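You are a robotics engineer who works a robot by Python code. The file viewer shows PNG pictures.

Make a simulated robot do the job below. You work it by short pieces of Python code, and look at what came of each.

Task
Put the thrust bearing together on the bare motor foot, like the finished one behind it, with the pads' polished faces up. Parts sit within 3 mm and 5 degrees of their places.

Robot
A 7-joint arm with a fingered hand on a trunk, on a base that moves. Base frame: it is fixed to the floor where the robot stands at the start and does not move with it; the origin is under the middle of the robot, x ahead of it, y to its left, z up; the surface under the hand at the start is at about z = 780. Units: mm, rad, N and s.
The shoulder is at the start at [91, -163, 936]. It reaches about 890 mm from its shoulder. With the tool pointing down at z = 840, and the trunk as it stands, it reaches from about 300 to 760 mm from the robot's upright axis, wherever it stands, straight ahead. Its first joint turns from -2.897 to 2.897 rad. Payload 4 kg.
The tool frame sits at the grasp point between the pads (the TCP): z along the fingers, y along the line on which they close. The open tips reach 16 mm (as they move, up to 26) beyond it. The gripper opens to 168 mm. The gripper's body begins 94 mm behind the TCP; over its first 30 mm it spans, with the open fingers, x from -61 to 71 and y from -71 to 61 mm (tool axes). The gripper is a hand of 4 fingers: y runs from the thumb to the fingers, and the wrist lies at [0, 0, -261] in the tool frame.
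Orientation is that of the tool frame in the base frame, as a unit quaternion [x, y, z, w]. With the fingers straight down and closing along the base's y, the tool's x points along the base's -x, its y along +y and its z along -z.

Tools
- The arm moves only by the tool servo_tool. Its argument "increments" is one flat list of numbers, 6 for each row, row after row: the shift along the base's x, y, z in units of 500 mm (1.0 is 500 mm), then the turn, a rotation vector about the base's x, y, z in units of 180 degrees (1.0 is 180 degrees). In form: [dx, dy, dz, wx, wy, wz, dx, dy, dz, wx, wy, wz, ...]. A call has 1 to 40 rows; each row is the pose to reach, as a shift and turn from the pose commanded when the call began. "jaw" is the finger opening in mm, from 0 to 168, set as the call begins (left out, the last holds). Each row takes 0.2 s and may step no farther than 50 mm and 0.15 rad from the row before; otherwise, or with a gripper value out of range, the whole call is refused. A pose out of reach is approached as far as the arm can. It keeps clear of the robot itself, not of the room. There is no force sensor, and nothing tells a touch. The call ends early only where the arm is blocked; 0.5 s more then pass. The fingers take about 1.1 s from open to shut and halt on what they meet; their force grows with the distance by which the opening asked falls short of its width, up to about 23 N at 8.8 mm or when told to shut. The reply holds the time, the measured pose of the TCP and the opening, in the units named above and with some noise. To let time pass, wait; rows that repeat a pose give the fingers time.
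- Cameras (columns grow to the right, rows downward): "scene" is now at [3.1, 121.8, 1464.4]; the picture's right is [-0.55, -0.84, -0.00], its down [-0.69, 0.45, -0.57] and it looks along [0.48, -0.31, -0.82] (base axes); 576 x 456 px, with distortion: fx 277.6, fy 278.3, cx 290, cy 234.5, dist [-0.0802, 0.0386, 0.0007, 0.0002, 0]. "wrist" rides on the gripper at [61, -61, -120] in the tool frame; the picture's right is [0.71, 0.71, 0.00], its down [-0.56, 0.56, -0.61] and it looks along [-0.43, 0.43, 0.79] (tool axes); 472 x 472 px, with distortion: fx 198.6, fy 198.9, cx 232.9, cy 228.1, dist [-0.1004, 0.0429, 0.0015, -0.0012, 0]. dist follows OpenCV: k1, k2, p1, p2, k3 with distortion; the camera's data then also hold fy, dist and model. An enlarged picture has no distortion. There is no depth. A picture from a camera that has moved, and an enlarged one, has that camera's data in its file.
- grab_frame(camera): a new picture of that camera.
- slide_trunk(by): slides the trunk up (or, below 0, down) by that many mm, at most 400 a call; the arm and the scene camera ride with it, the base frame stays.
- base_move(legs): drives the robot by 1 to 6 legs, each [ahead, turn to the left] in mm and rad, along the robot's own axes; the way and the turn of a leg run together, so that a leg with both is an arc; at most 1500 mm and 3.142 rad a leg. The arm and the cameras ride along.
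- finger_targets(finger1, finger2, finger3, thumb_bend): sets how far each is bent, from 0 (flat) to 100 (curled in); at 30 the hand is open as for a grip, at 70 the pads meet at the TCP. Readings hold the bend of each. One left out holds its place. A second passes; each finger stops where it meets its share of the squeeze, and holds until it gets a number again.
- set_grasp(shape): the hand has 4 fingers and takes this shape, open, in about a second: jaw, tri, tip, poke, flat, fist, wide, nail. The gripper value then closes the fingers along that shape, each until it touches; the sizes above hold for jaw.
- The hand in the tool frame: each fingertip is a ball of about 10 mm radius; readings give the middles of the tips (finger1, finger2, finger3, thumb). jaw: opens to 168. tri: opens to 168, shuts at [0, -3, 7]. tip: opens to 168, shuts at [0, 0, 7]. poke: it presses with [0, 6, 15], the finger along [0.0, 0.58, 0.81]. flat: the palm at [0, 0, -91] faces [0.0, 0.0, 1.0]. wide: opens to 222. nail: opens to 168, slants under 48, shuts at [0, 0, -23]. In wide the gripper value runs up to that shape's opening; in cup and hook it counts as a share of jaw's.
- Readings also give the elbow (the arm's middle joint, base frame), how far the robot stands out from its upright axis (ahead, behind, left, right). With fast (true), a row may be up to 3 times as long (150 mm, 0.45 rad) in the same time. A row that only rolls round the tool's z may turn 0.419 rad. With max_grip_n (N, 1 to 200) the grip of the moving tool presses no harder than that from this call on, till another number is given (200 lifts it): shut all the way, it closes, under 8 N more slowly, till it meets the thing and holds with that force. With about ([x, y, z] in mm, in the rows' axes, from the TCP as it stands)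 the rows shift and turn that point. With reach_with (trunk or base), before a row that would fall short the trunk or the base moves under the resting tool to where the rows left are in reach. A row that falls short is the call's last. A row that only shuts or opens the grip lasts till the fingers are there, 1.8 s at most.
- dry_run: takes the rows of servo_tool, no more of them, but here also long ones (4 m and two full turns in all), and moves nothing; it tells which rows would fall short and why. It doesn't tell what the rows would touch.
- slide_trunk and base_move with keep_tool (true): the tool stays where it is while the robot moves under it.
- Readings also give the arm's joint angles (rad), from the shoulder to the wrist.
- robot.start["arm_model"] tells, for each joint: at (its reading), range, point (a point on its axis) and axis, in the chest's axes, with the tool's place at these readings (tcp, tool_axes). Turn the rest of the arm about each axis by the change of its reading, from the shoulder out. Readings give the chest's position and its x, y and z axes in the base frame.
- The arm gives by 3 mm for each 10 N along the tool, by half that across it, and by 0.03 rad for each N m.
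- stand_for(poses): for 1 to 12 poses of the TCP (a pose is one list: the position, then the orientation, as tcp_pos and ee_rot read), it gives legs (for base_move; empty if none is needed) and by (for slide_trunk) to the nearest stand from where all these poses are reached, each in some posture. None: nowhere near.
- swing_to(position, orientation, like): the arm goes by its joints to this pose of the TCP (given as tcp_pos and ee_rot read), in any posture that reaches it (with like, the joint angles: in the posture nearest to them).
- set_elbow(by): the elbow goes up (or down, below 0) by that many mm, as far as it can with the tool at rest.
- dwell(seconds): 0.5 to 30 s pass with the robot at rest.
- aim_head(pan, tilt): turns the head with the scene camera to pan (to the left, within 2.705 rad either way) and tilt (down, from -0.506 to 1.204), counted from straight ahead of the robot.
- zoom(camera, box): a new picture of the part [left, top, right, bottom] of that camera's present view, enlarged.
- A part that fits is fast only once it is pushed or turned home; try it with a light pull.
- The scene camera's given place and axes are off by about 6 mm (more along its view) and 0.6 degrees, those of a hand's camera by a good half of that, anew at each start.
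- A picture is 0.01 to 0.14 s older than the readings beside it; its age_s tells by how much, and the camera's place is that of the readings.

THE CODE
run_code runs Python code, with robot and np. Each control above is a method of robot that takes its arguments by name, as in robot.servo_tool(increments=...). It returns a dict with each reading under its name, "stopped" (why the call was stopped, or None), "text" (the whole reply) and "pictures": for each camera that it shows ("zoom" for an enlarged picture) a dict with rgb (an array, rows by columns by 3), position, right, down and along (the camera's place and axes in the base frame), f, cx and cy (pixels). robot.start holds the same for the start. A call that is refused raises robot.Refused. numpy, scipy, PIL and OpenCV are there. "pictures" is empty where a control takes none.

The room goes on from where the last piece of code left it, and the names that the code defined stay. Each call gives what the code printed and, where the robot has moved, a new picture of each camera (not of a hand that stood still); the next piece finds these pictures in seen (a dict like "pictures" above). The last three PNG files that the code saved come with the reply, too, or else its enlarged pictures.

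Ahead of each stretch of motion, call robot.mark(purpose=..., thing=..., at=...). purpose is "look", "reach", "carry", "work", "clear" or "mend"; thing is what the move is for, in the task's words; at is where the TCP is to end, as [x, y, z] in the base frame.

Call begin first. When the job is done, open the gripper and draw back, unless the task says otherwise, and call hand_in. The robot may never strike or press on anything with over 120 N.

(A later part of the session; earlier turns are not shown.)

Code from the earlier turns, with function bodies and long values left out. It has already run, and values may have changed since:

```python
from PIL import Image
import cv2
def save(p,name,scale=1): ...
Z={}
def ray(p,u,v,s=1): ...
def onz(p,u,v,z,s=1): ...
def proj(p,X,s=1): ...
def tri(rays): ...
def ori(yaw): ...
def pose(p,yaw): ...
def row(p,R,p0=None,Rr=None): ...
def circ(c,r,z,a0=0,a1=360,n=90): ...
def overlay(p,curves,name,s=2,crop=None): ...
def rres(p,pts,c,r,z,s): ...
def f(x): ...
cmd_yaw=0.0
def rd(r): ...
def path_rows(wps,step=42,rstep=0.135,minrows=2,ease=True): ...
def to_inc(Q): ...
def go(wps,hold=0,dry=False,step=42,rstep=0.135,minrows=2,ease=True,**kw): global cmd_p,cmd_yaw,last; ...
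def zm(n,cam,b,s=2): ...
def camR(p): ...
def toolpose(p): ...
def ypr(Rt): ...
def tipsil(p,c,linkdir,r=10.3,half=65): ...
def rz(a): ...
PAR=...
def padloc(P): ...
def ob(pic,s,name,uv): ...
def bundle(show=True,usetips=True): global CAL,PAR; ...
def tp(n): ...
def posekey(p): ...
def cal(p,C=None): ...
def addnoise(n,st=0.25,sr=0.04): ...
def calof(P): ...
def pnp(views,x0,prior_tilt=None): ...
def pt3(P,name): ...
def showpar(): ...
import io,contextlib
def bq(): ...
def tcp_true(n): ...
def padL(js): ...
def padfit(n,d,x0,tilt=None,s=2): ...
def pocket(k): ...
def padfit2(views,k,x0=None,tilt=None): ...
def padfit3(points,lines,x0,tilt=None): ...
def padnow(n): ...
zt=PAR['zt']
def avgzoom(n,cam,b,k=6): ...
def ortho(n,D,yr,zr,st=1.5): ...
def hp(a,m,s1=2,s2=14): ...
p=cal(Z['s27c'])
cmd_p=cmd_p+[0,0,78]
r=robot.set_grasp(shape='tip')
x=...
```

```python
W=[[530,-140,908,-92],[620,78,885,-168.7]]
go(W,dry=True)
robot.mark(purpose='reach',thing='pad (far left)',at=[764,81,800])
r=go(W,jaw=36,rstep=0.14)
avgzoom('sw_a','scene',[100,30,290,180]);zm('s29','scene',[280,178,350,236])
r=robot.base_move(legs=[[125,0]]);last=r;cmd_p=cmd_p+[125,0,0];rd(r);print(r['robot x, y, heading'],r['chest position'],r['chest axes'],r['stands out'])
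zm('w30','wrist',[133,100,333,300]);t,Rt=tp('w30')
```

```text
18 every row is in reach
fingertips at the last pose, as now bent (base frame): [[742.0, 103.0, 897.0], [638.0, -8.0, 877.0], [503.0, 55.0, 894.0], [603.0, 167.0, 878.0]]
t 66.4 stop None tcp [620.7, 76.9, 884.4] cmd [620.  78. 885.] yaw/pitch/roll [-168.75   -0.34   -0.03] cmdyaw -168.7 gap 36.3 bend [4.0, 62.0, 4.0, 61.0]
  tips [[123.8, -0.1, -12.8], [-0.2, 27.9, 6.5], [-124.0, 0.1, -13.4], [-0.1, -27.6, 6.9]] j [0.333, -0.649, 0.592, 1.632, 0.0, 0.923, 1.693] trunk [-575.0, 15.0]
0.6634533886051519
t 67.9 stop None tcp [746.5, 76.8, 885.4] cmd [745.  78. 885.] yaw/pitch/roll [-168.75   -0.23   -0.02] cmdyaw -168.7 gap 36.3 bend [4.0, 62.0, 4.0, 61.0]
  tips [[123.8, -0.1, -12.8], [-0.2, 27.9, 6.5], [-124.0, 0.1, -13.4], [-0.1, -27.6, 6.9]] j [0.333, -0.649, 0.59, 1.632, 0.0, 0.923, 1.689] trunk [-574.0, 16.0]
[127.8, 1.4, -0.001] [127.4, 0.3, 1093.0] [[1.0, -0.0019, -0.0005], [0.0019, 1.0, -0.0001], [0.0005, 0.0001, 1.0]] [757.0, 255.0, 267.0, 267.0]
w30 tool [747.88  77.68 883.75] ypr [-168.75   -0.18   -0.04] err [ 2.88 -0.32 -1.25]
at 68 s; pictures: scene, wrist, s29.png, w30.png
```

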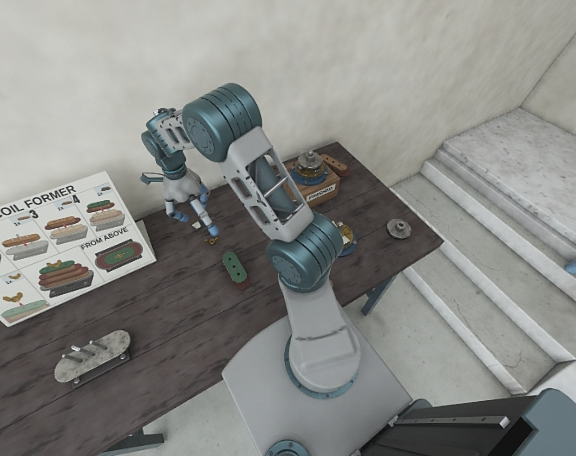

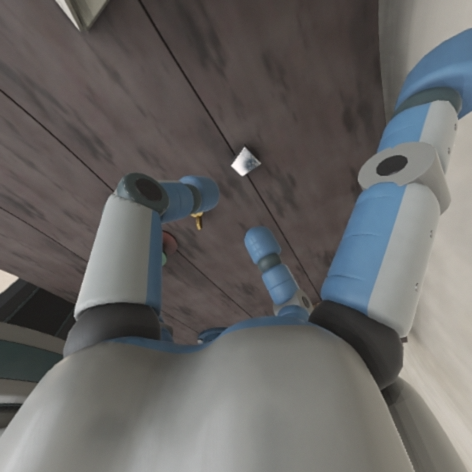

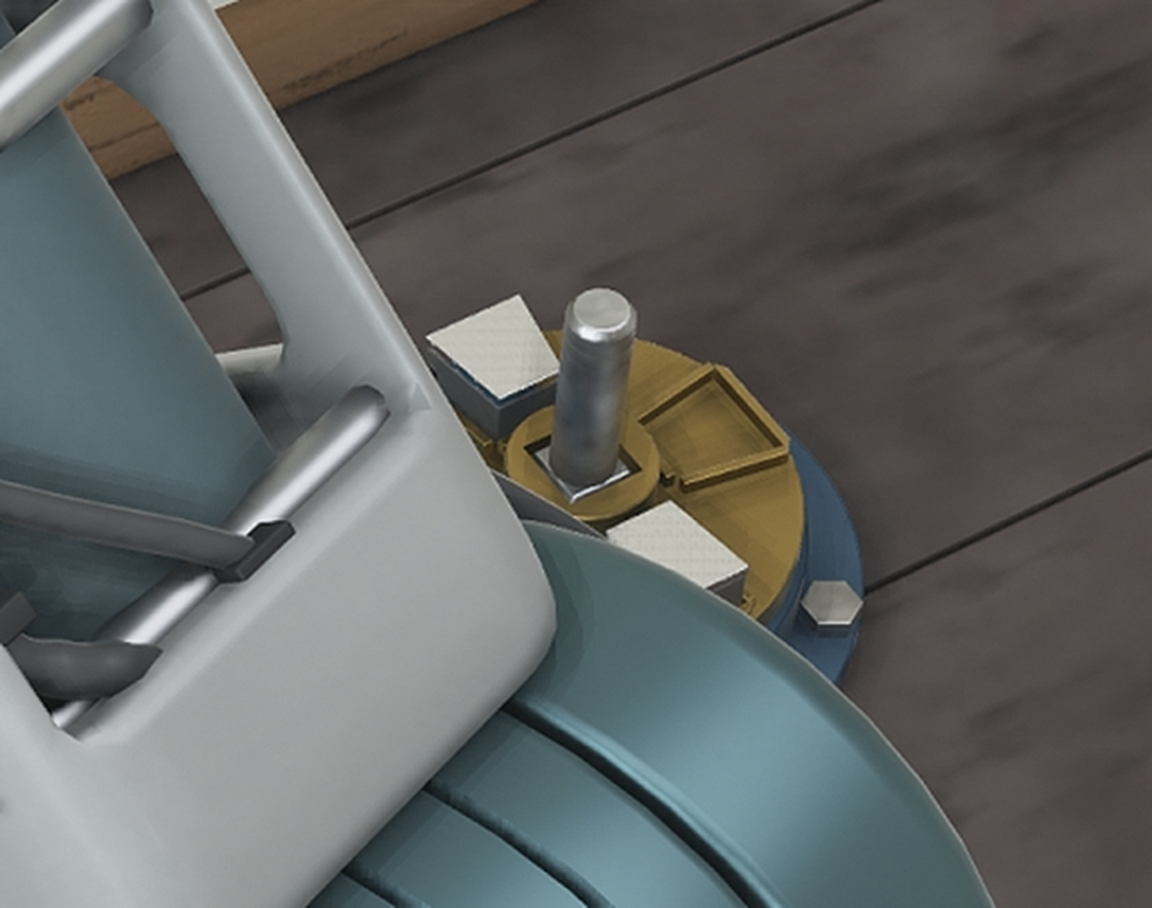

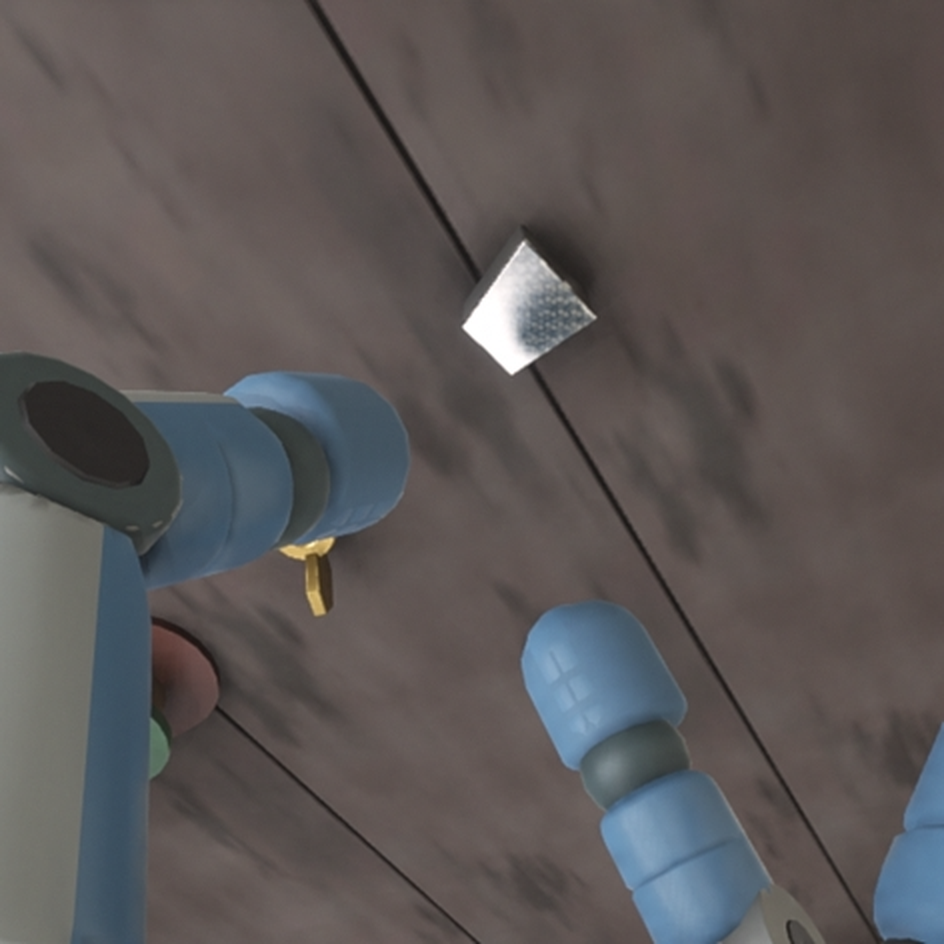

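```python
x=padfit3([('s29',j,uv) for j,uv in enumerate([(426,337),(519,295),(558,371),(501,399)])]+[('w28',1,(394,823)),('w28',0,(553,824)),('w28',2,(417,683))],[],list(pocket(0))+[-2,0,0]);print('seated far pad',x[:3]-pocket(0))
p=cal(Z['w30']);P=np.array([onz(p,u,v,PAR['zt']+PAR['pH'],2) for u,v in [(525,241),(596,318),(512,375),(462,327)]]);print(P.mean(0),PAR['p3x'],PAR['p3y'],np.degrees(np.arctan2(*((P[0]+P[1]-P[2]-P[3])[1::-1]))))
avgzoom('sw_b','scene',[140,20,340,178]);avgzoom('sw_c','scene',[60,30,200,170])
def score(na,nb,D,yr,zr):
    A=ortho(na,D,yr,zr);B=ortho(nb,D,yr,zr);m=np.isfinite(A)&np.isfinite(B)
    m&=(np.nan_to_num(A)>np.nanmedian(A)-14)&(np.nan_to_num(B)>np.nanmedian(B)-14)
    from scipy.ndimage import binary_erosion
    m=binary_erosion(m,iterations=5);a=hp(np.nan_to_num(A),m,1.5,10);b=hp(np.nan_to_num(B),m,1.5,10)
    return np.corrcoef(a[m],b[m])[0,1],m.sum(),a*m,b*m
for D in range(-10,100,10): print(D,np.round(score('sw','sw_b',D,(-60,120),(70,300))[:2],3))
a,b=score('sw','sw_b',30,(-60,300),(40,300))[2:];Image.fromarray(np.clip(128+25*np.hstack([a,b]),0,255).astype(np.uint8)).resize((960,348)).save('o1.png');save(Z['sw_b'],'o2.png')
```

```text
pad [ 501.92 -289.62  810.9    -1.55    0.34    0.04] res [-0.5 -0.  -0.8 -0.1  1.9 -0.6 -0.9  0.1  0.5 -0.  -0.5  0.1  0.1 -0.3] sd [0.44 0.28 0.56 0.44 0.93 1.12]
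seated far pad [ 0.94 -0.84 -0.03]
[764.95  82.17 795.87] 764.0842629168267 81.34108344957899 11.264787424214386
0.6631757820173756
0.6636891557237553
-10 [   0.03 6331.  ]
0 [   0.04 6042.  ]
10 [   0.1 5706. ]
20 [   0.15 5279.  ]
30 [   0.17 5034.  ]
40 [   0.2 5191. ]
50 [   0.08 5531.  ]
60 [  -0.01 5968.  ]
70 [  -0.05 6077.  ]
80 [  -0.07 6297.  ]
90 [  -0.09 6510.  ]
at 68 s; pictures: o1.png, o2.png
```

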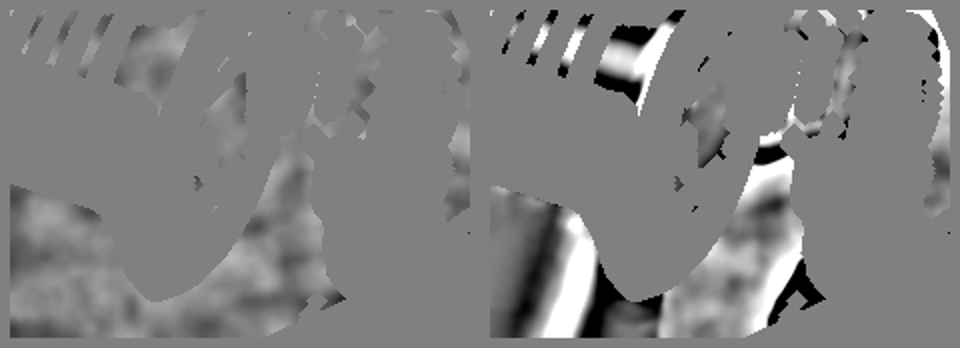

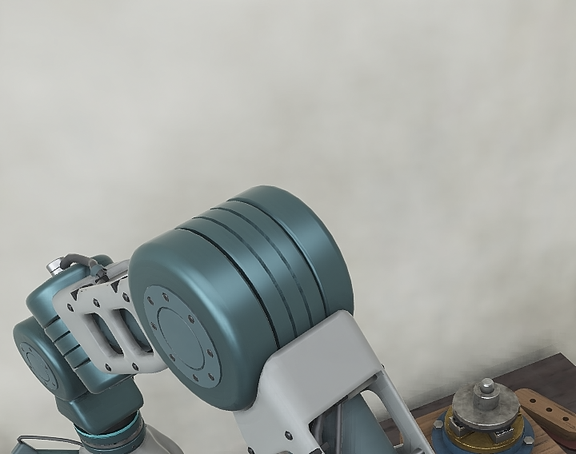

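```python
avgzoom('ww2','wrist',[372,240,472,440]);avgzoom('ww3','wrist',[372,0,472,120])
avgzoom('sw_d','scene',[230,10,400,145])
for D in range(0,80,5): print(D,np.round(score('sw','sw_b',D,(-230,-70),(110,330))[:2],3),np.round(score('sw','sw_b',D,(-100,250),(320,450))[:2],3),np.round(score('sw','sw_c',D,(230,420),(230,420))[:2],3))
def show(n,D,yr,zr):
    A=ortho(n,D,yr,zr);m=np.isfinite(A)&(np.nan_to_num(A)>120);return np.clip(128+25*hp(np.nan_to_num(A),m,1.5,10)*m,0,255)
o=[show(n,35,(-300,420),(0,420)) for n in ['sw','sw_b','ww2','sw_c']]
Image.fromarray(np.vstack([np.hstack(o[:2]),np.hstack(o[2:])]).astype(np.uint8)).save('o1.png');save(Z['ww2'],'o2.png')
```

```text
7.351023299074369
6.550176082263455
0.6632752244402033
0 [   0.63 8776.  ] [   0.59 9140.  ] [    0.81 10161.  ]
5 [   0.63 8920.  ] [   0.6 9270. ] [    0.82 10287.  ]
10 [   0.62 9067.  ] [   0.61 9395.  ] [    0.82 10414.  ]
15 [   0.62 9196.  ] [   0.61 9531.  ] [    0.82 10521.  ]
20 [   0.62 9329.  ] [   0.61 9664.  ] [    0.81 10611.  ]
25 [   0.62 9461.  ] [   0.61 9813.  ] [    0.8 10677. ]
30 [   0.6 9580. ] [   0.6 9939. ] [    0.79 10718.  ]
35 [   0.58 9660.  ] [    0.59 10027.  ] [    0.77 10759.  ]
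40 [   0.56 9689.  ] [    0.58 10131.  ] [    0.74 10810.  ]
45 [   0.53 9659.  ] [    0.56 10227.  ] [    0.72 10860.  ]
50 [   0.51 9581.  ] [    0.55 10295.  ] [    0.71 10914.  ]
55 [   0.48 9475.  ] [    0.53 10337.  ] [    0.69 10965.  ]
60 [   0.46 9375.  ] [    0.54 10164.  ] [    0.67 11019.  ]
65 [   0.44 9266.  ] [    0.52 10080.  ] [    0.66 11065.  ]
70 [   0.42 9172.  ] [    0.51 10031.  ] [    0.65 11117.  ]
75 [   0.42 9065.  ] [   0.49 9777.  ] [    0.63 11162.  ]
at 68 s; pictures: o1.png, o2.png
```

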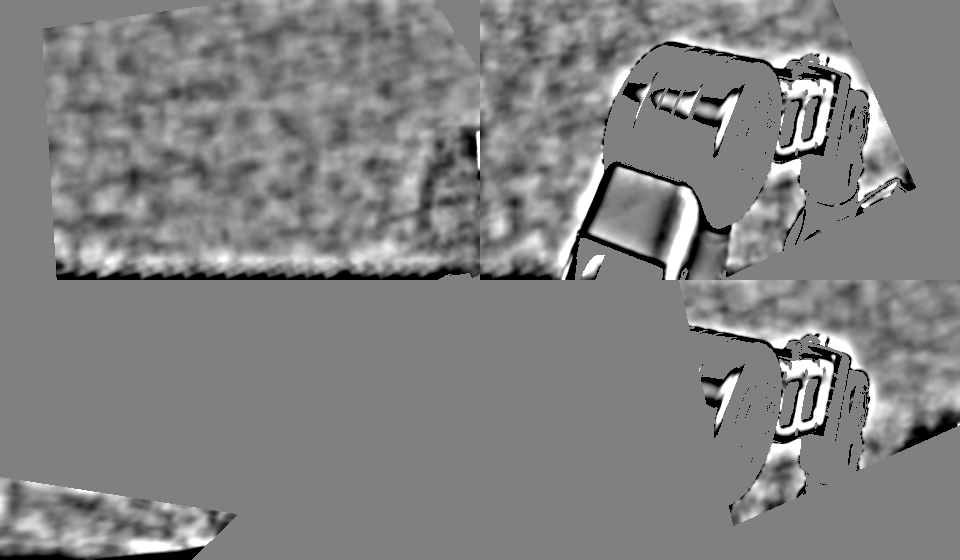

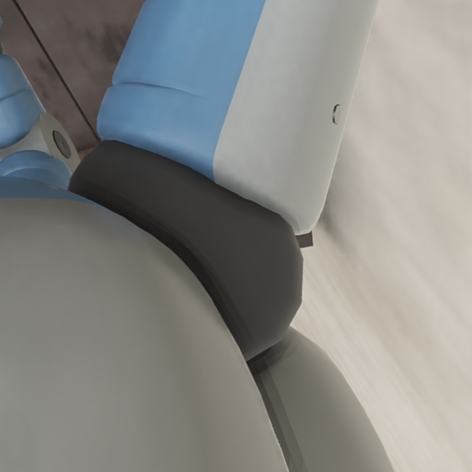

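```python
from scipy.ndimage import binary_erosion
def score2(na,nb,D,yr,zr,mb=None):
    A=ortho(na,D,yr,zr);B=ortho(nb,D,yr,zr);m=np.isfinite(A)&np.isfinite(B)
    if mb is not None:
        Z['_m']=dict(Z[nb],rgb=np.repeat(mb[...,None],3,2));m&=np.nan_to_num(ortho('_m',D,yr,zr))>0.99
    if m.sum()<100: return 0,0,A,B
    def rowdem(a):
        a=np.where(m,a,np.nan);return np.nan_to_num(a-np.nanmean(a,1,keepdims=True))
    a=hp(rowdem(A),m,1.5,8);b=hp(rowdem(B),m,1.5,8)
    return np.corrcoef(a[m],b[m])[0,1],m.sum(),a*m,b*m
import warnings;warnings.filterwarnings('ignore')
mb=np.zeros((472,472),np.uint8);cv2.fillPoly(mb,[np.array([(405,0),(471,0),(471,471),(430,471),(345,330),(365,200)])],1);mb=mb.astype(float)
for D in np.arange(0,60,2): print(D,np.round(score2('sw','ww2',D,(-240,120),(45,140),mb)[:2],3),end='; ')
```

```text
0 [  -0.18 7374.  ]; 2 [  -0.13 7417.  ]; 4 [  -0.08 7438.  ]; 6 [  -0.05 7444.  ]; 8 [  -0.05 7427.  ]; 10 [  -0.09 7402.  ]; 12 [  -0.14 7357.  ]; 14 [  -0.14 7315.  ]; 16 [  -0.09 7275.  ]; 18 [   0.03 7228.  ]; 20 [   0.2 7182. ]; 22 [   0.41 7093.  ]; 24 [   0.54 6943.  ]; 26 [   0.53 6752.  ]; 28 [   0.36 6507.  ]; 30 [   0.16 6214.  ]; 32 [   0.01 5917.  ]; 34 [  -0.06 5620.  ]; 36 [  -0.08 5329.  ]; 38 [  -0.07 5033.  ]; 40 [  -0.05 4744.  ]; 42 [  -0.03 4458.  ]; 44 [  -0.03 4178.  ]; 46 [  -0.03 3898.  ]; 48 [  -0.01 3619.  ]; 50 [  -0. 3342.]; 52 [   0.01 3069.  ]; 54 [   0.04 2796.  ]; 56 [   0.09 2533.  ]; 58 [   0.14 2266.  ];
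at 68 s; pictures: none, as the robot has not moved
```

```python
r=go([[760,81.6,850,-168.7],[762.6,82.4,823,-168.7]],step=20,max_grip_n=12)
zm('w31','wrist',[183,155,283,255]);t,Rt=tp('w31')
```

```text
t 69.5 stop None tcp [762.7, 81.4, 824.2] cmd [762.6  82.4 823. ] yaw/pitch/roll [-168.75   -0.23   -0.02] cmdyaw -168.7 gap 36.3 bend [4.0, 62.0, 4.0, 61.0]
  tips [[123.8, -0.1, -12.8], [-0.2, 27.9, 6.5], [-124.0, 0.1, -13.4], [-0.1, -27.6, 6.9]] j [0.3, -0.604, 0.766, 1.566, 0.0, 0.812, 1.677] trunk [-574.0, 16.0]
w31 tool [763.77  83.75 823.78] ypr [-168.74   -0.14   -0.07] err [1.17 1.35 0.78]
at 70 s; pictures: scene, wrist, w31.png
```

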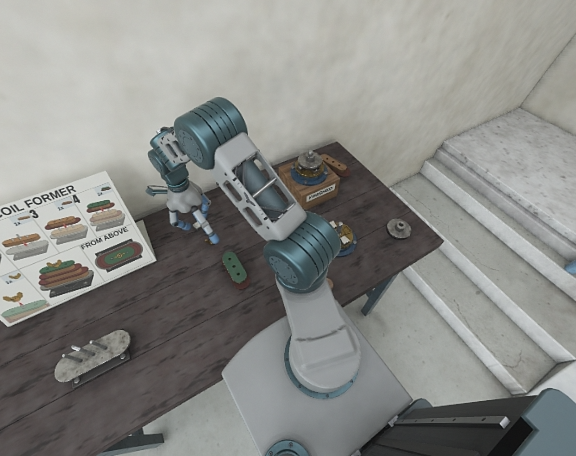

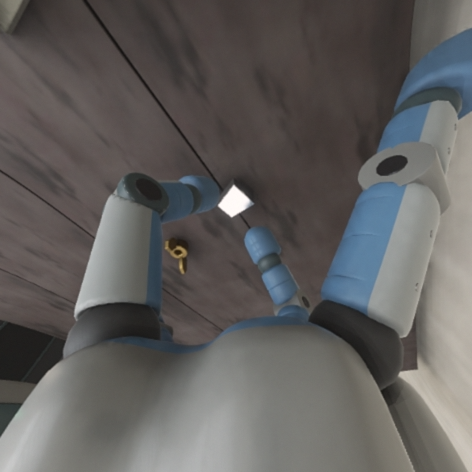

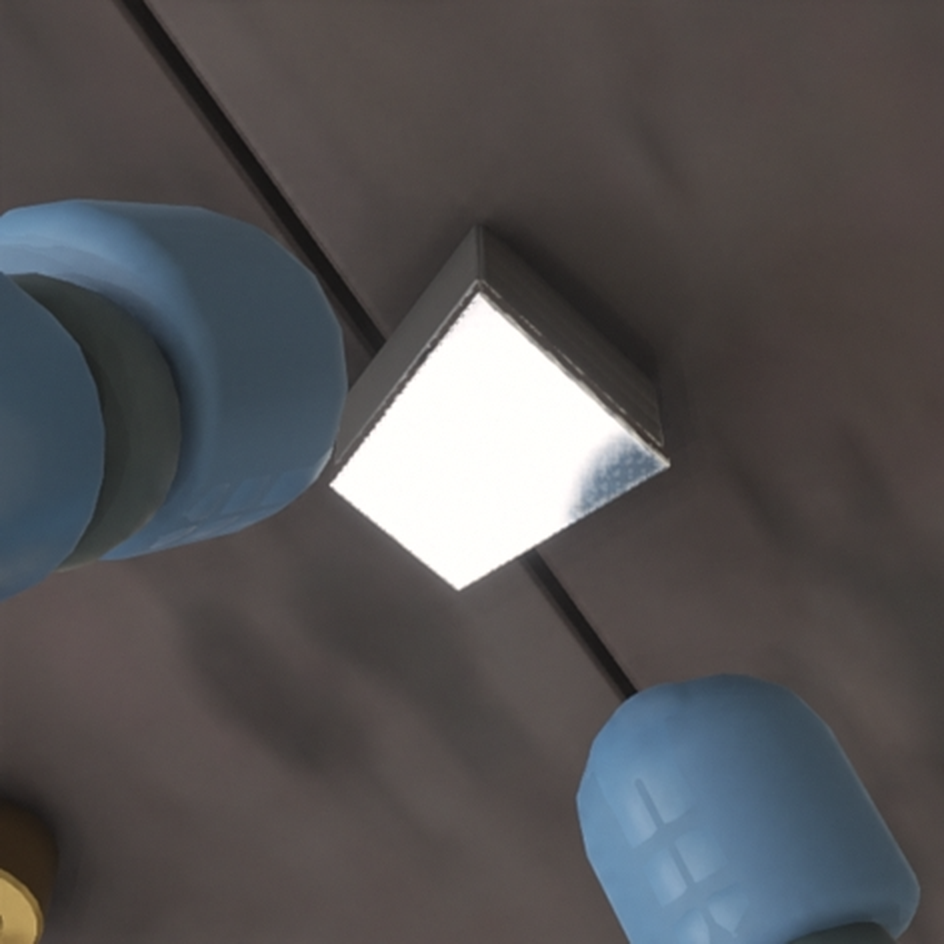

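```python
d31={0:(479,293),1:(670,463),2:(458,591),3:(330,485),4:(478,223),5:(656,384)}
x=padfit('w31',d31,[764,81,781,11,0,0],0.3)
p=cal(Z['w31']);P=np.array([onz(p,*d31[j],PAR['zt']+PAR['pH'],2) for j in range(4)]);print(P.mean(0))
tt=tcp_true('w31');tgt=np.r_[(P.mean(0)[:2]+x[:2])/2,(x[2]+PAR['zt'])/2+18.7];d=tgt-tt;print(d)
r=go([list(cmd_p+d*[1,1,0.4])+[x[3]-180],list(cmd_p+d)+[x[3]-180]],step=8)
zm('w32','wrist',[183,170,283,270]);t,Rt=tp('w32')
```

```text
pad [763.71  82.72 778.85  11.74   0.03  -0.02] maxres 1.18 sd [0.23 0.37 0.73 0.31 0.27 0.27] 
 rel world [ -0.06  -1.03 -44.93] rel tool [-0.15  1.05 44.93]
[764.37  83.72 795.87]
[  0.27  -0.53 -25.28]
t 71.1 stop None tcp [765.1, 81.6, 799.1] cmd [762.87  81.87 797.72] yaw/pitch/roll [-168.29   -0.34   -0.04] cmdyaw -168.26 gap 36.3 bend [4.0, 62.0, 4.0, 61.0]
  tips [[123.8, -0.1, -12.8], [-0.2, 27.9, 6.5], [-124.0, 0.1, -13.4], [-0.1, -27.6, 6.9]] j [0.291, -0.592, 0.831, 1.552, 0.0, 0.763, 1.665] trunk [-574.0, 16.0]
w32 tool [765.59  83.18 797.93] ypr [-168.34   -0.23   -0.02] err [2.72 1.31 0.2 ]
at 71 s; pictures: scene, wrist, w32.png
```

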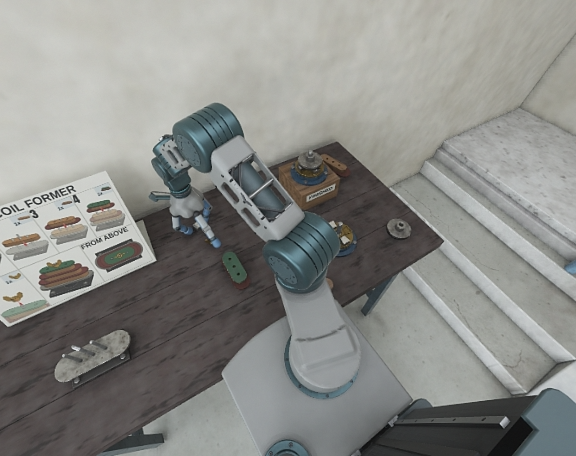

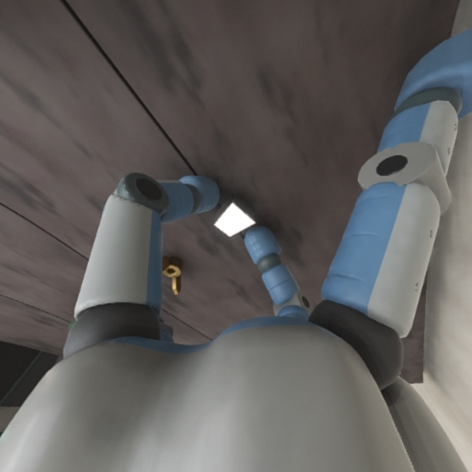

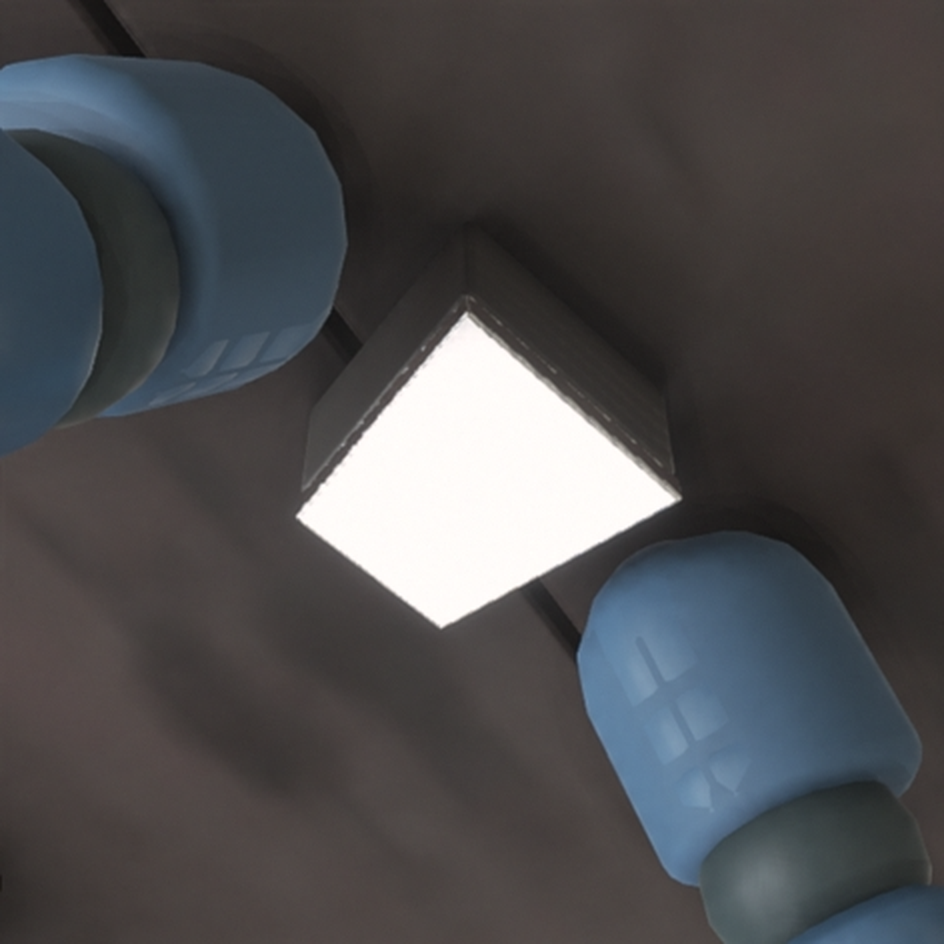

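```python
x=padfit('w32',{0:(467,314),1:(682,497),2:(441,629),3:(296,517),4:(467,222),5:(665,398),7:(310,416)},[764,81,781,11,0,0],0.3)
tt=tcp_true('w32');t,Rt=toolpose(Z['w32']);rel=Rt.T@(x[:3]-tt)
if abs(rel[0])<2 and abs(rel[1])<2 and 17.2<rel[2]<20.2:
    r=go([list(cmd_p)+[cmd_yaw]],minrows=1,hold=2,jaw=0)
    robot.mark(purpose='carry',thing='pad (far left)',at=[469,-255,829])
    r=go([list(cmd_p+[0,0,45])+[cmd_yaw]],step=20)
    zm('w33','wrist',[183,170,283,270]);t,Rt=tp('w33')
```

```text
pad [763.81  81.65 778.53  11.41   0.06  -0.1 ] maxres 1.15 sd [0.22 0.32 0.55 0.28 0.25 0.26] 
 rel world [ -1.79  -1.53 -19.4 ] rel tool [-1.98  1.15 19.41]
t 73.0 stop None tcp [764.9, 81.6, 799.0] cmd [762.87  81.87 797.72] yaw/pitch/roll [-168.29   -0.23   -0.02] cmdyaw -168.26 gap 18.9 bend [20.0, 66.0, 21.0, 65.0]
  tips [[106.2, 0.2, 1.6], [-0.2, 16.6, 5.5], [-105.5, 0.2, 1.6], [-0.2, -16.5, 5.8]] j [0.291, -0.593, 0.831, 1.553, 0.0, 0.761, 1.667] trunk [-574.0, 16.0]
t 74.4 stop None tcp [763.0, 79.5, 844.9] cmd [762.87  81.87 842.72] yaw/pitch/roll [-168.29   -0.23   -0.02] cmdyaw -168.26 gap 18.9 bend [26.0, 66.0, 27.0, 65.0]
  tips [[99.1, 0.3, 3.2], [-0.2, 16.6, 5.5], [-97.4, -1.0, 5.0], [-0.2, -16.5, 5.8]] j [0.291, -0.59, 0.719, 1.573, 0.0, 0.855, 1.663] trunk [-574.0, 16.0]
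w33 tool [763.76  81.31 843.26] ypr [-168.28   -0.15    0.  ] err [ 0.89 -0.56  0.54]
at 74 s; pictures: scene, wrist, w33.png
```

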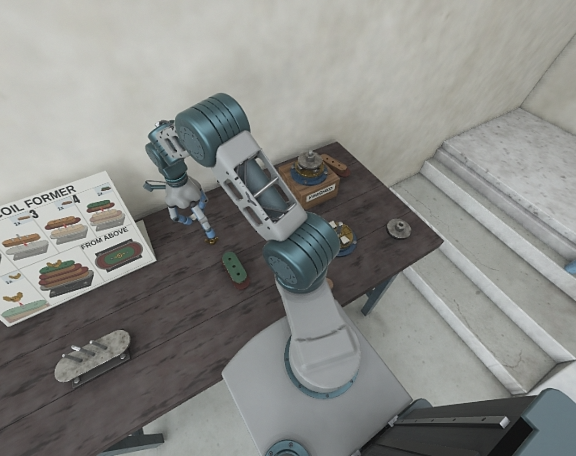

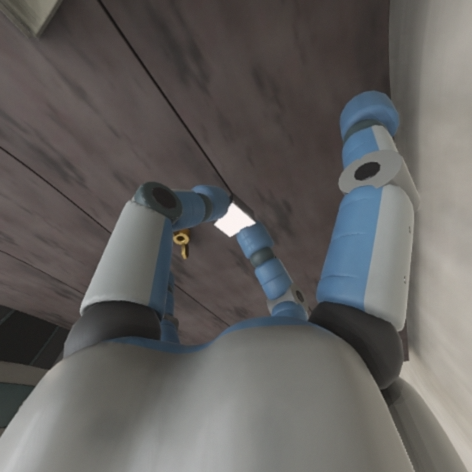

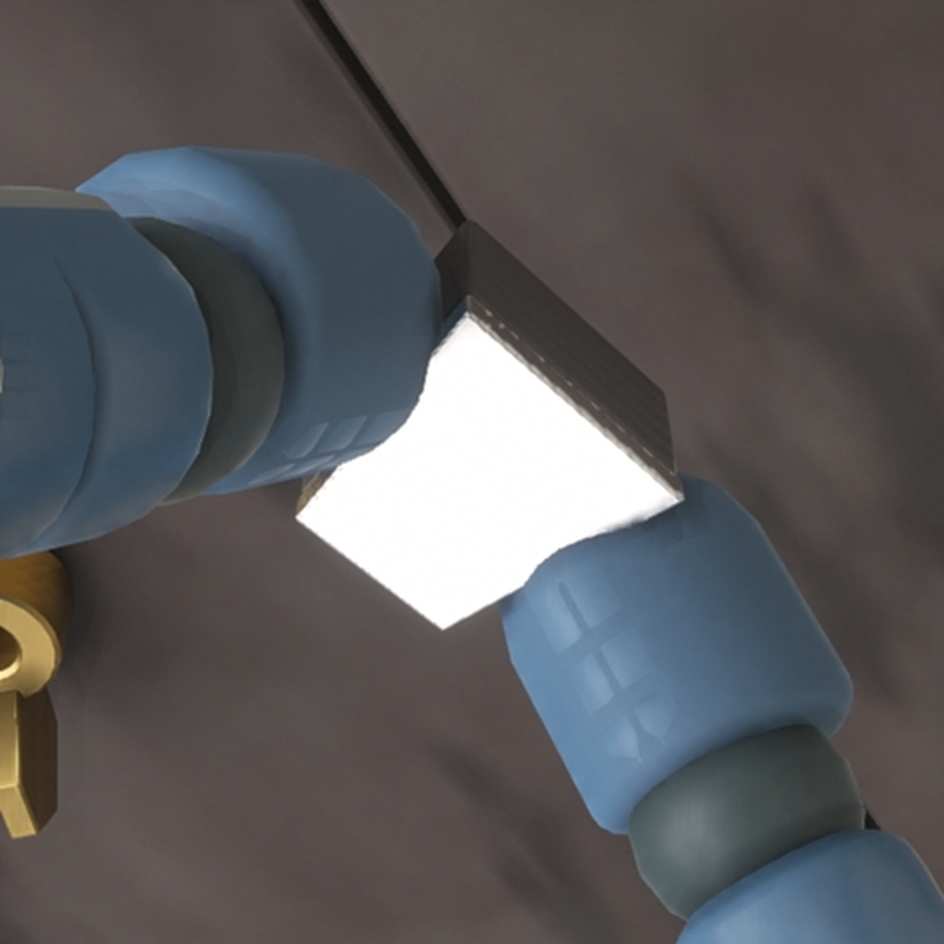

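```python
x=padfit('w33',{0:(467,314),1:(684,499),2:(443,631),3:(295,517),4:(467,220),5:(664,393)},[764,81,825,11,0,0])
tt=tcp_true('w33');t,Rt=toolpose(Z['w33']);rel=Rt.T@(x[:3]-tt);dyaw=x[3]-ypr(Rt)[0]
yw=PAR['kpsi']+90-dyaw;tgt=pocket(1)-ori(yw).apply(rel);print(tgt,yw)
W=[[720,35,885,-160],[540,-175,902,-108],[tgt[0]+3,tgt[1]+4,893,yw],[tgt[0],tgt[1],868,yw]]
go(W,dry=True)
r=go(W,step=40)
zm('w34','wrist',[153,120,293,260]);t,Rt=tp('w34');zm('s34nut','scene',[190,222,235,258])
```

```text
pad [762.37  80.46 824.85  11.51   0.07   0.44] maxres 1.44 sd [0.25 0.41 0.61 0.36 0.57 0.57] 
 rel world [ -1.39  -0.85 -18.41] rel tool [-1.48  0.55 18.41]
[ 468.71 -253.38  829.33] -91.64628451534402
14 every row is in reach
fingertips at the last pose, as now bent (base frame): [[473.0, -156.0, 866.0], [487.0, -256.0, 864.0], [467.0, -352.0, 865.0], [453.0, -255.0, 864.0]]
t 77.9 stop None tcp [469.8, -254.1, 868.7] cmd [ 468.71 -253.38  868.  ] yaw/pitch/roll [-91.78  -0.08   0.08] cmdyaw -91.65 gap 18.9 bend [26.0, 67.0, 27.0, 65.0]
  tips [[98.4, -0.5, 5.1], [-0.2, 16.6, 5.5], [-97.4, -1.0, 5.0], [-0.2, -16.5, 5.8]] j [1.323, -0.962, 0.133, 2.416, 0.002, 0.592, -0.335] trunk [-574.0, 16.0]
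w34 tool [ 469.1  -253.54  868.9 ] ypr [-91.7   -0.08  -0.08] err [ 0.38 -0.15  0.9 ]
at 78 s; pictures: scene, wrist, w34.png, s34nut.png
```

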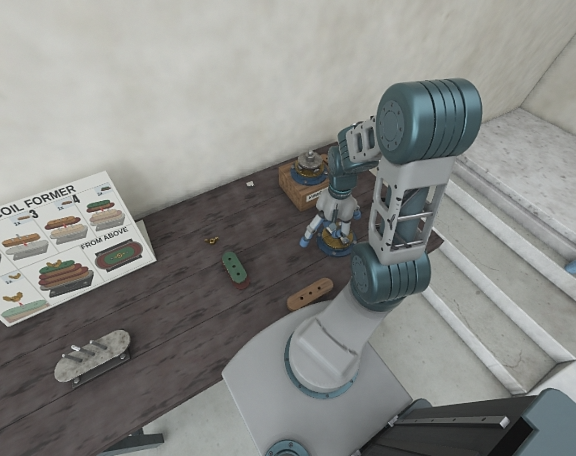

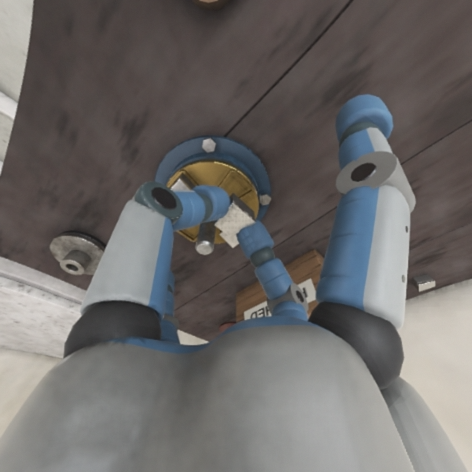

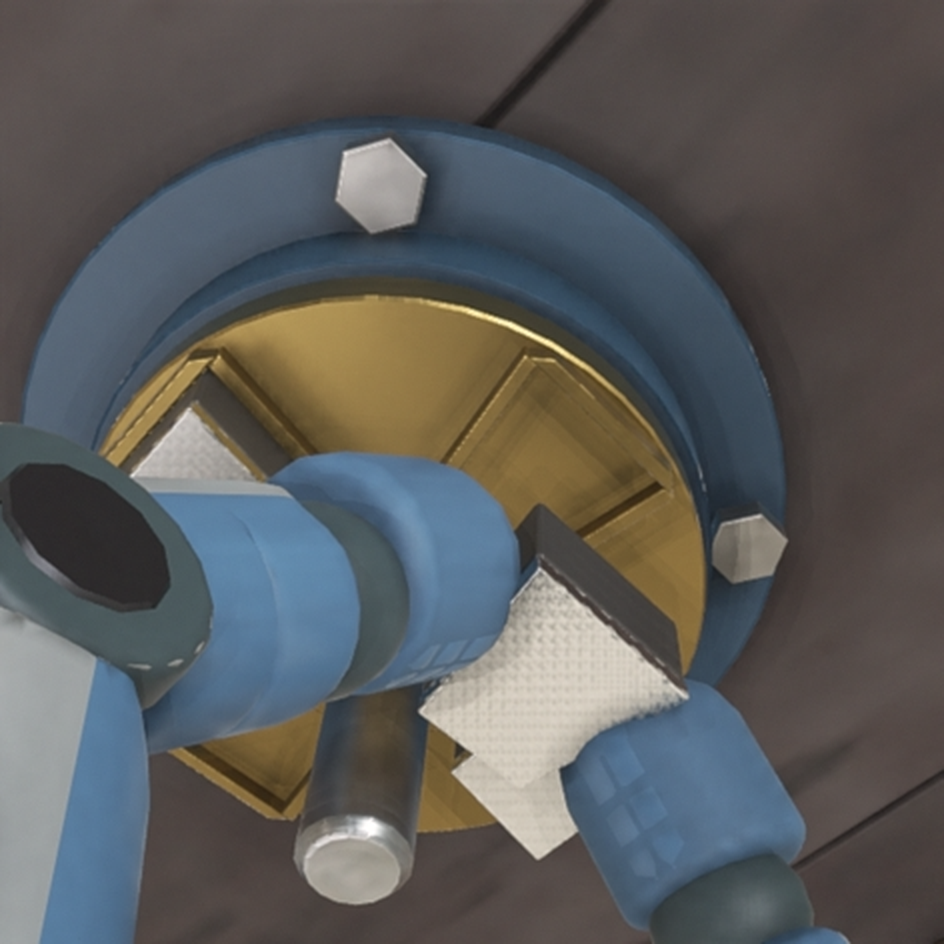

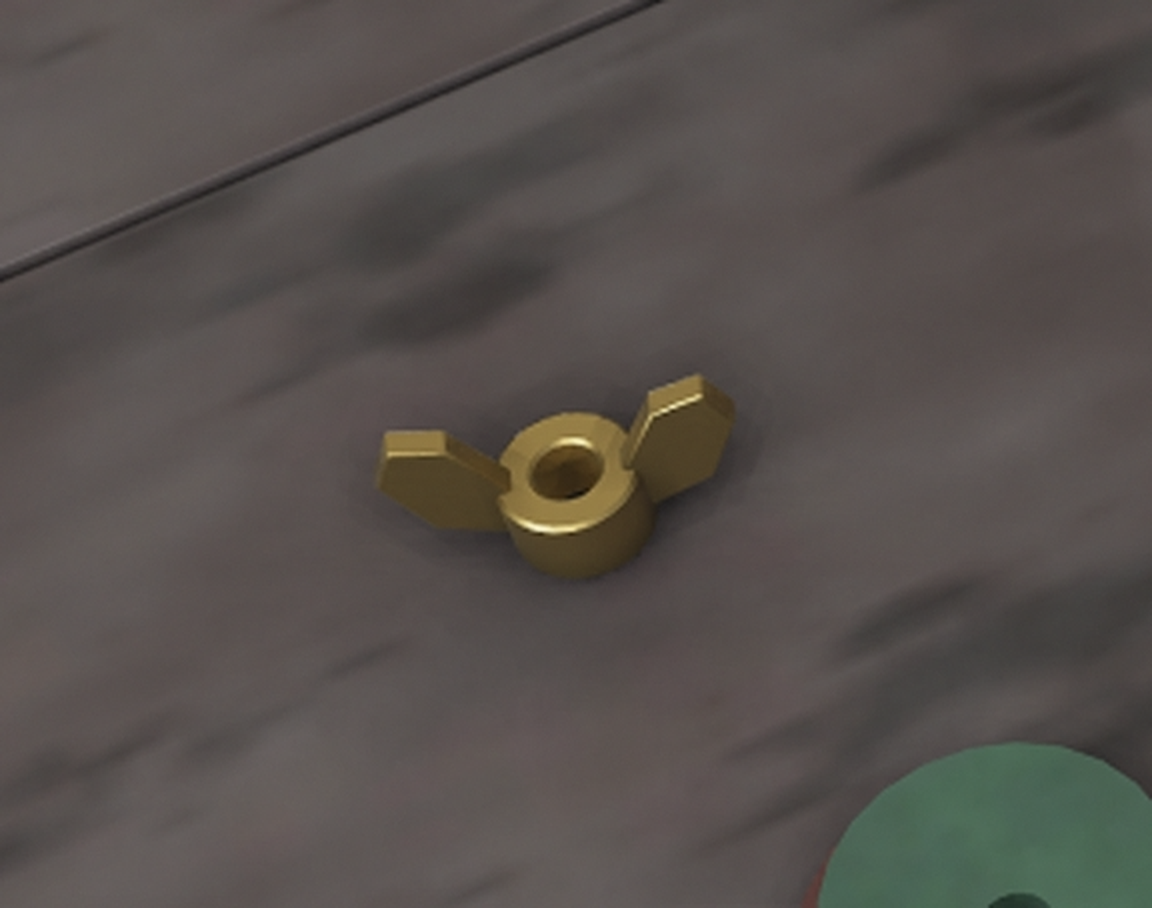

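```python
p=cal(Z['s34nut']);print('nut',onz(p,567,471,792.4,2),onz(p,413,443,806.2,2),onz(p,676,393,806,2))
def quiet():
    with contextlib.redirect_stdout(io.StringIO()): bundle()
for nm,uv in [(('bolt',3),(381,186)),(('bolt',0),(750,548)),(('post',),(353,871))]: ob('w34',2,nm,uv)
addnoise('w34',1.2,0.08);quiet()
tt=tcp_true('w34');print(tt,pocket(1));tgt=pocket(1)-ori(yw).apply(rel);d=tgt+[0,0,6.8]-tt;print(d)
r=go([list(cmd_p+d)+[yw]],step=12)
zm('w35','wrist',[188,170,278,260]);t,Rt=tp('w35');zm('s35','scene',[313,216,363,260])
```

```text
nut [679.58  62.84 792.4 ] [683.93  78.73 806.2 ] [673.16  47.29 806.  ]
[ 468.96 -254.2   868.38] [ 469.26 -254.87  810.91]
[ -0.2    0.83 -32.25]
t 79.2 stop None tcp [468.4, -252.8, 837.2] cmd [ 468.51 -252.55  835.75] yaw/pitch/roll [-91.78  -0.08   0.08] cmdyaw -91.65 gap 18.9 bend [26.0, 67.0, 27.0, 65.0]
  tips [[98.4, -0.5, 5.1], [-0.2, 16.6, 5.5], [-97.4, -1.0, 5.0], [-0.2, -16.5, 5.8]] j [1.368, -1.026, 0.265, 2.403, 0.002, 0.473, -0.314] trunk [-574.0, 16.0]
w35 tool [ 467.38 -252.45  836.5 ] ypr [-91.71  -0.07   0.02] err [-1.13  0.1   0.75]
at 79 s; pictures: scene, wrist, w35.png, s35.png
```

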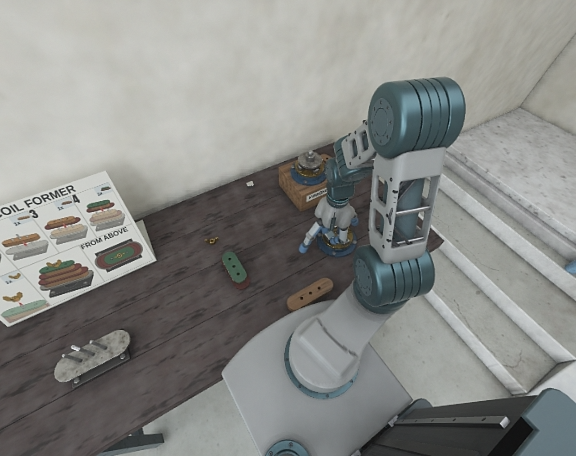

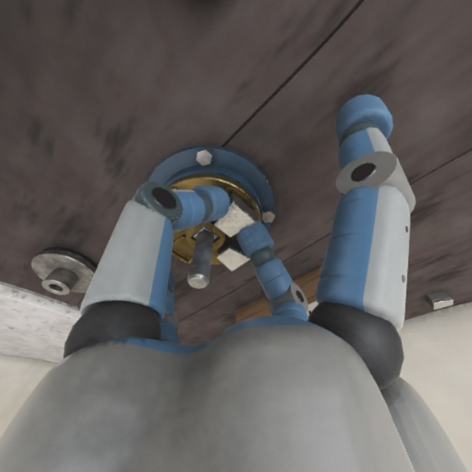

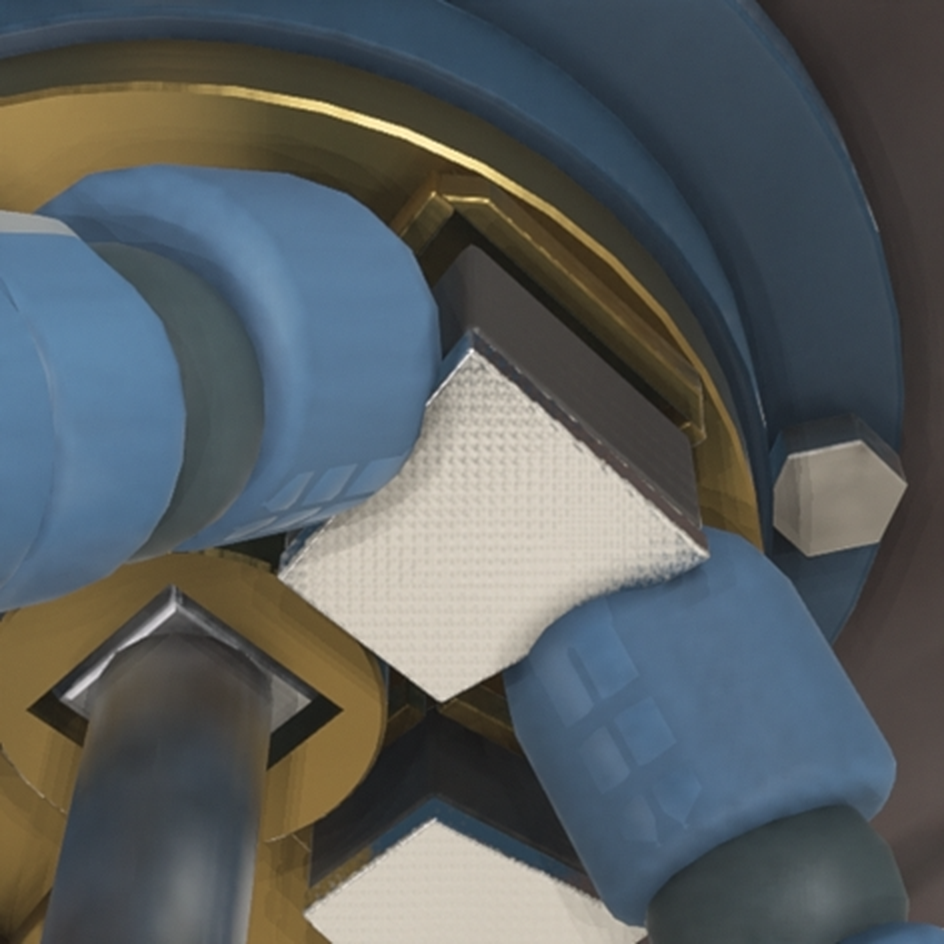

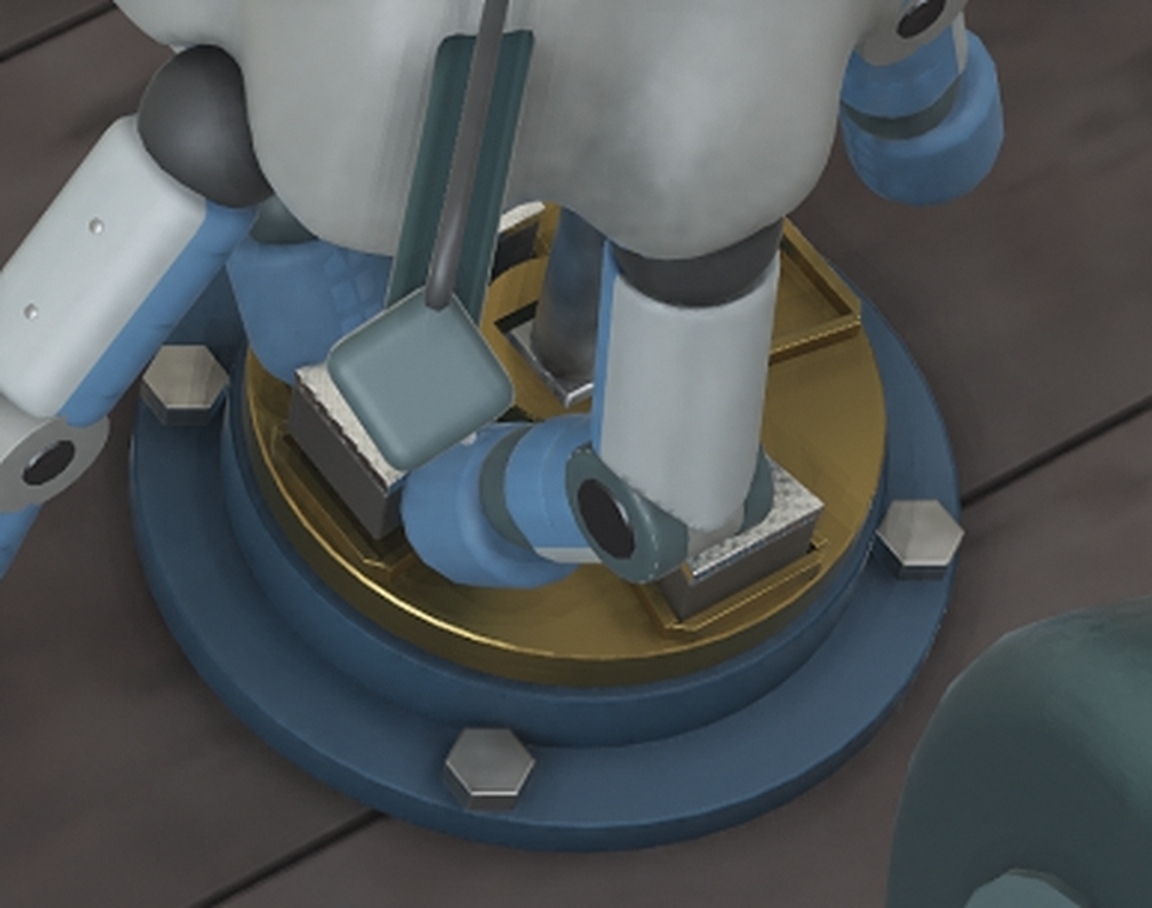

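```python
for nm,uv in [(('kp',1,1),(454,210)),(('kp',1,-1),(688,428)),(('khole',3),(174,585)),(('khole',0),(343,709)),(('khole',2),(28,708)),(('bolt',0),(840,498))]: ob('w35',2,nm,uv)
for nm,uv in [(('bolt',0),(185,377)),(('bolt',2),(920,533)),(('bolt',3),(490,762))]: ob('s35',2,nm,uv)
addnoise('w35',1.2,0.08);addnoise('s35',1.5,0.05);quiet()
dw={0:(471,349),1:(709,555),2:(441,703),3:(278,577),4:(471,245),5:(691,440)}
padfit2([('w35',dw)],1);x=padfit2([('w35',dw),('s35',{0:(387,487),1:(296,369),4:(382,540),5:(287,428)})],1);print(tcp_true('w35'))
```

```text
pad [ 469.54 -254.04  818.18   87.99    0.1    -0.03] maxres 0.89 sd [0.35 0.32 0.61 0.36 0.57 0.57] 
 pad - pocket [0.35 0.82 7.22] dyaw -0.14
pad [ 469.5  -254.04  818.23   87.93    0.21    0.07] maxres 1.05 sd [0.34 0.32 0.6  0.34 0.55 0.54] 
 pad - pocket [0.31 0.81 7.26] dyaw -0.21
[ 468.69 -252.62  836.4 ]
at 79 s; pictures: none, as the robot has not moved
```

```python
r=go([list(cmd_p+[-0.25,-0.8,-2.2])+[cmd_yaw+0.15],list(cmd_p+[-0.25,-0.8,-7.6])+[cmd_yaw+0.15]],step=2.3,ease=False)
zm('w36','wrist',[188,170,278,260]);t,Rt=tp('w36');zm('s36','scene',[313,216,363,260])
```

```text
t 80.3 stop None tcp [469.8, -254.6, 828.9] cmd [ 468.26 -253.35  828.15] yaw/pitch/roll [-91.78  -0.08   0.08] cmdyaw -91.5 gap 18.9 bend [26.0, 67.0, 27.0, 65.0]
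  tips [[98.4, -0.5, 5.1], [-0.2, 16.6, 5.5], [-97.4, -1.0, 5.0], [-0.2, -16.5, 5.8]] j [1.368, -1.019, 0.293, 2.4, 0.002, 0.449, -0.321] trunk [-574.0, 16.0]
w36 tool [ 470.32 -255.04  830.02] ypr [-91.81  -0.12  -0.  ] err [ 2.06 -1.69  1.87]
at 80 s; pictures: scene, wrist, w36.png, s36.png
```

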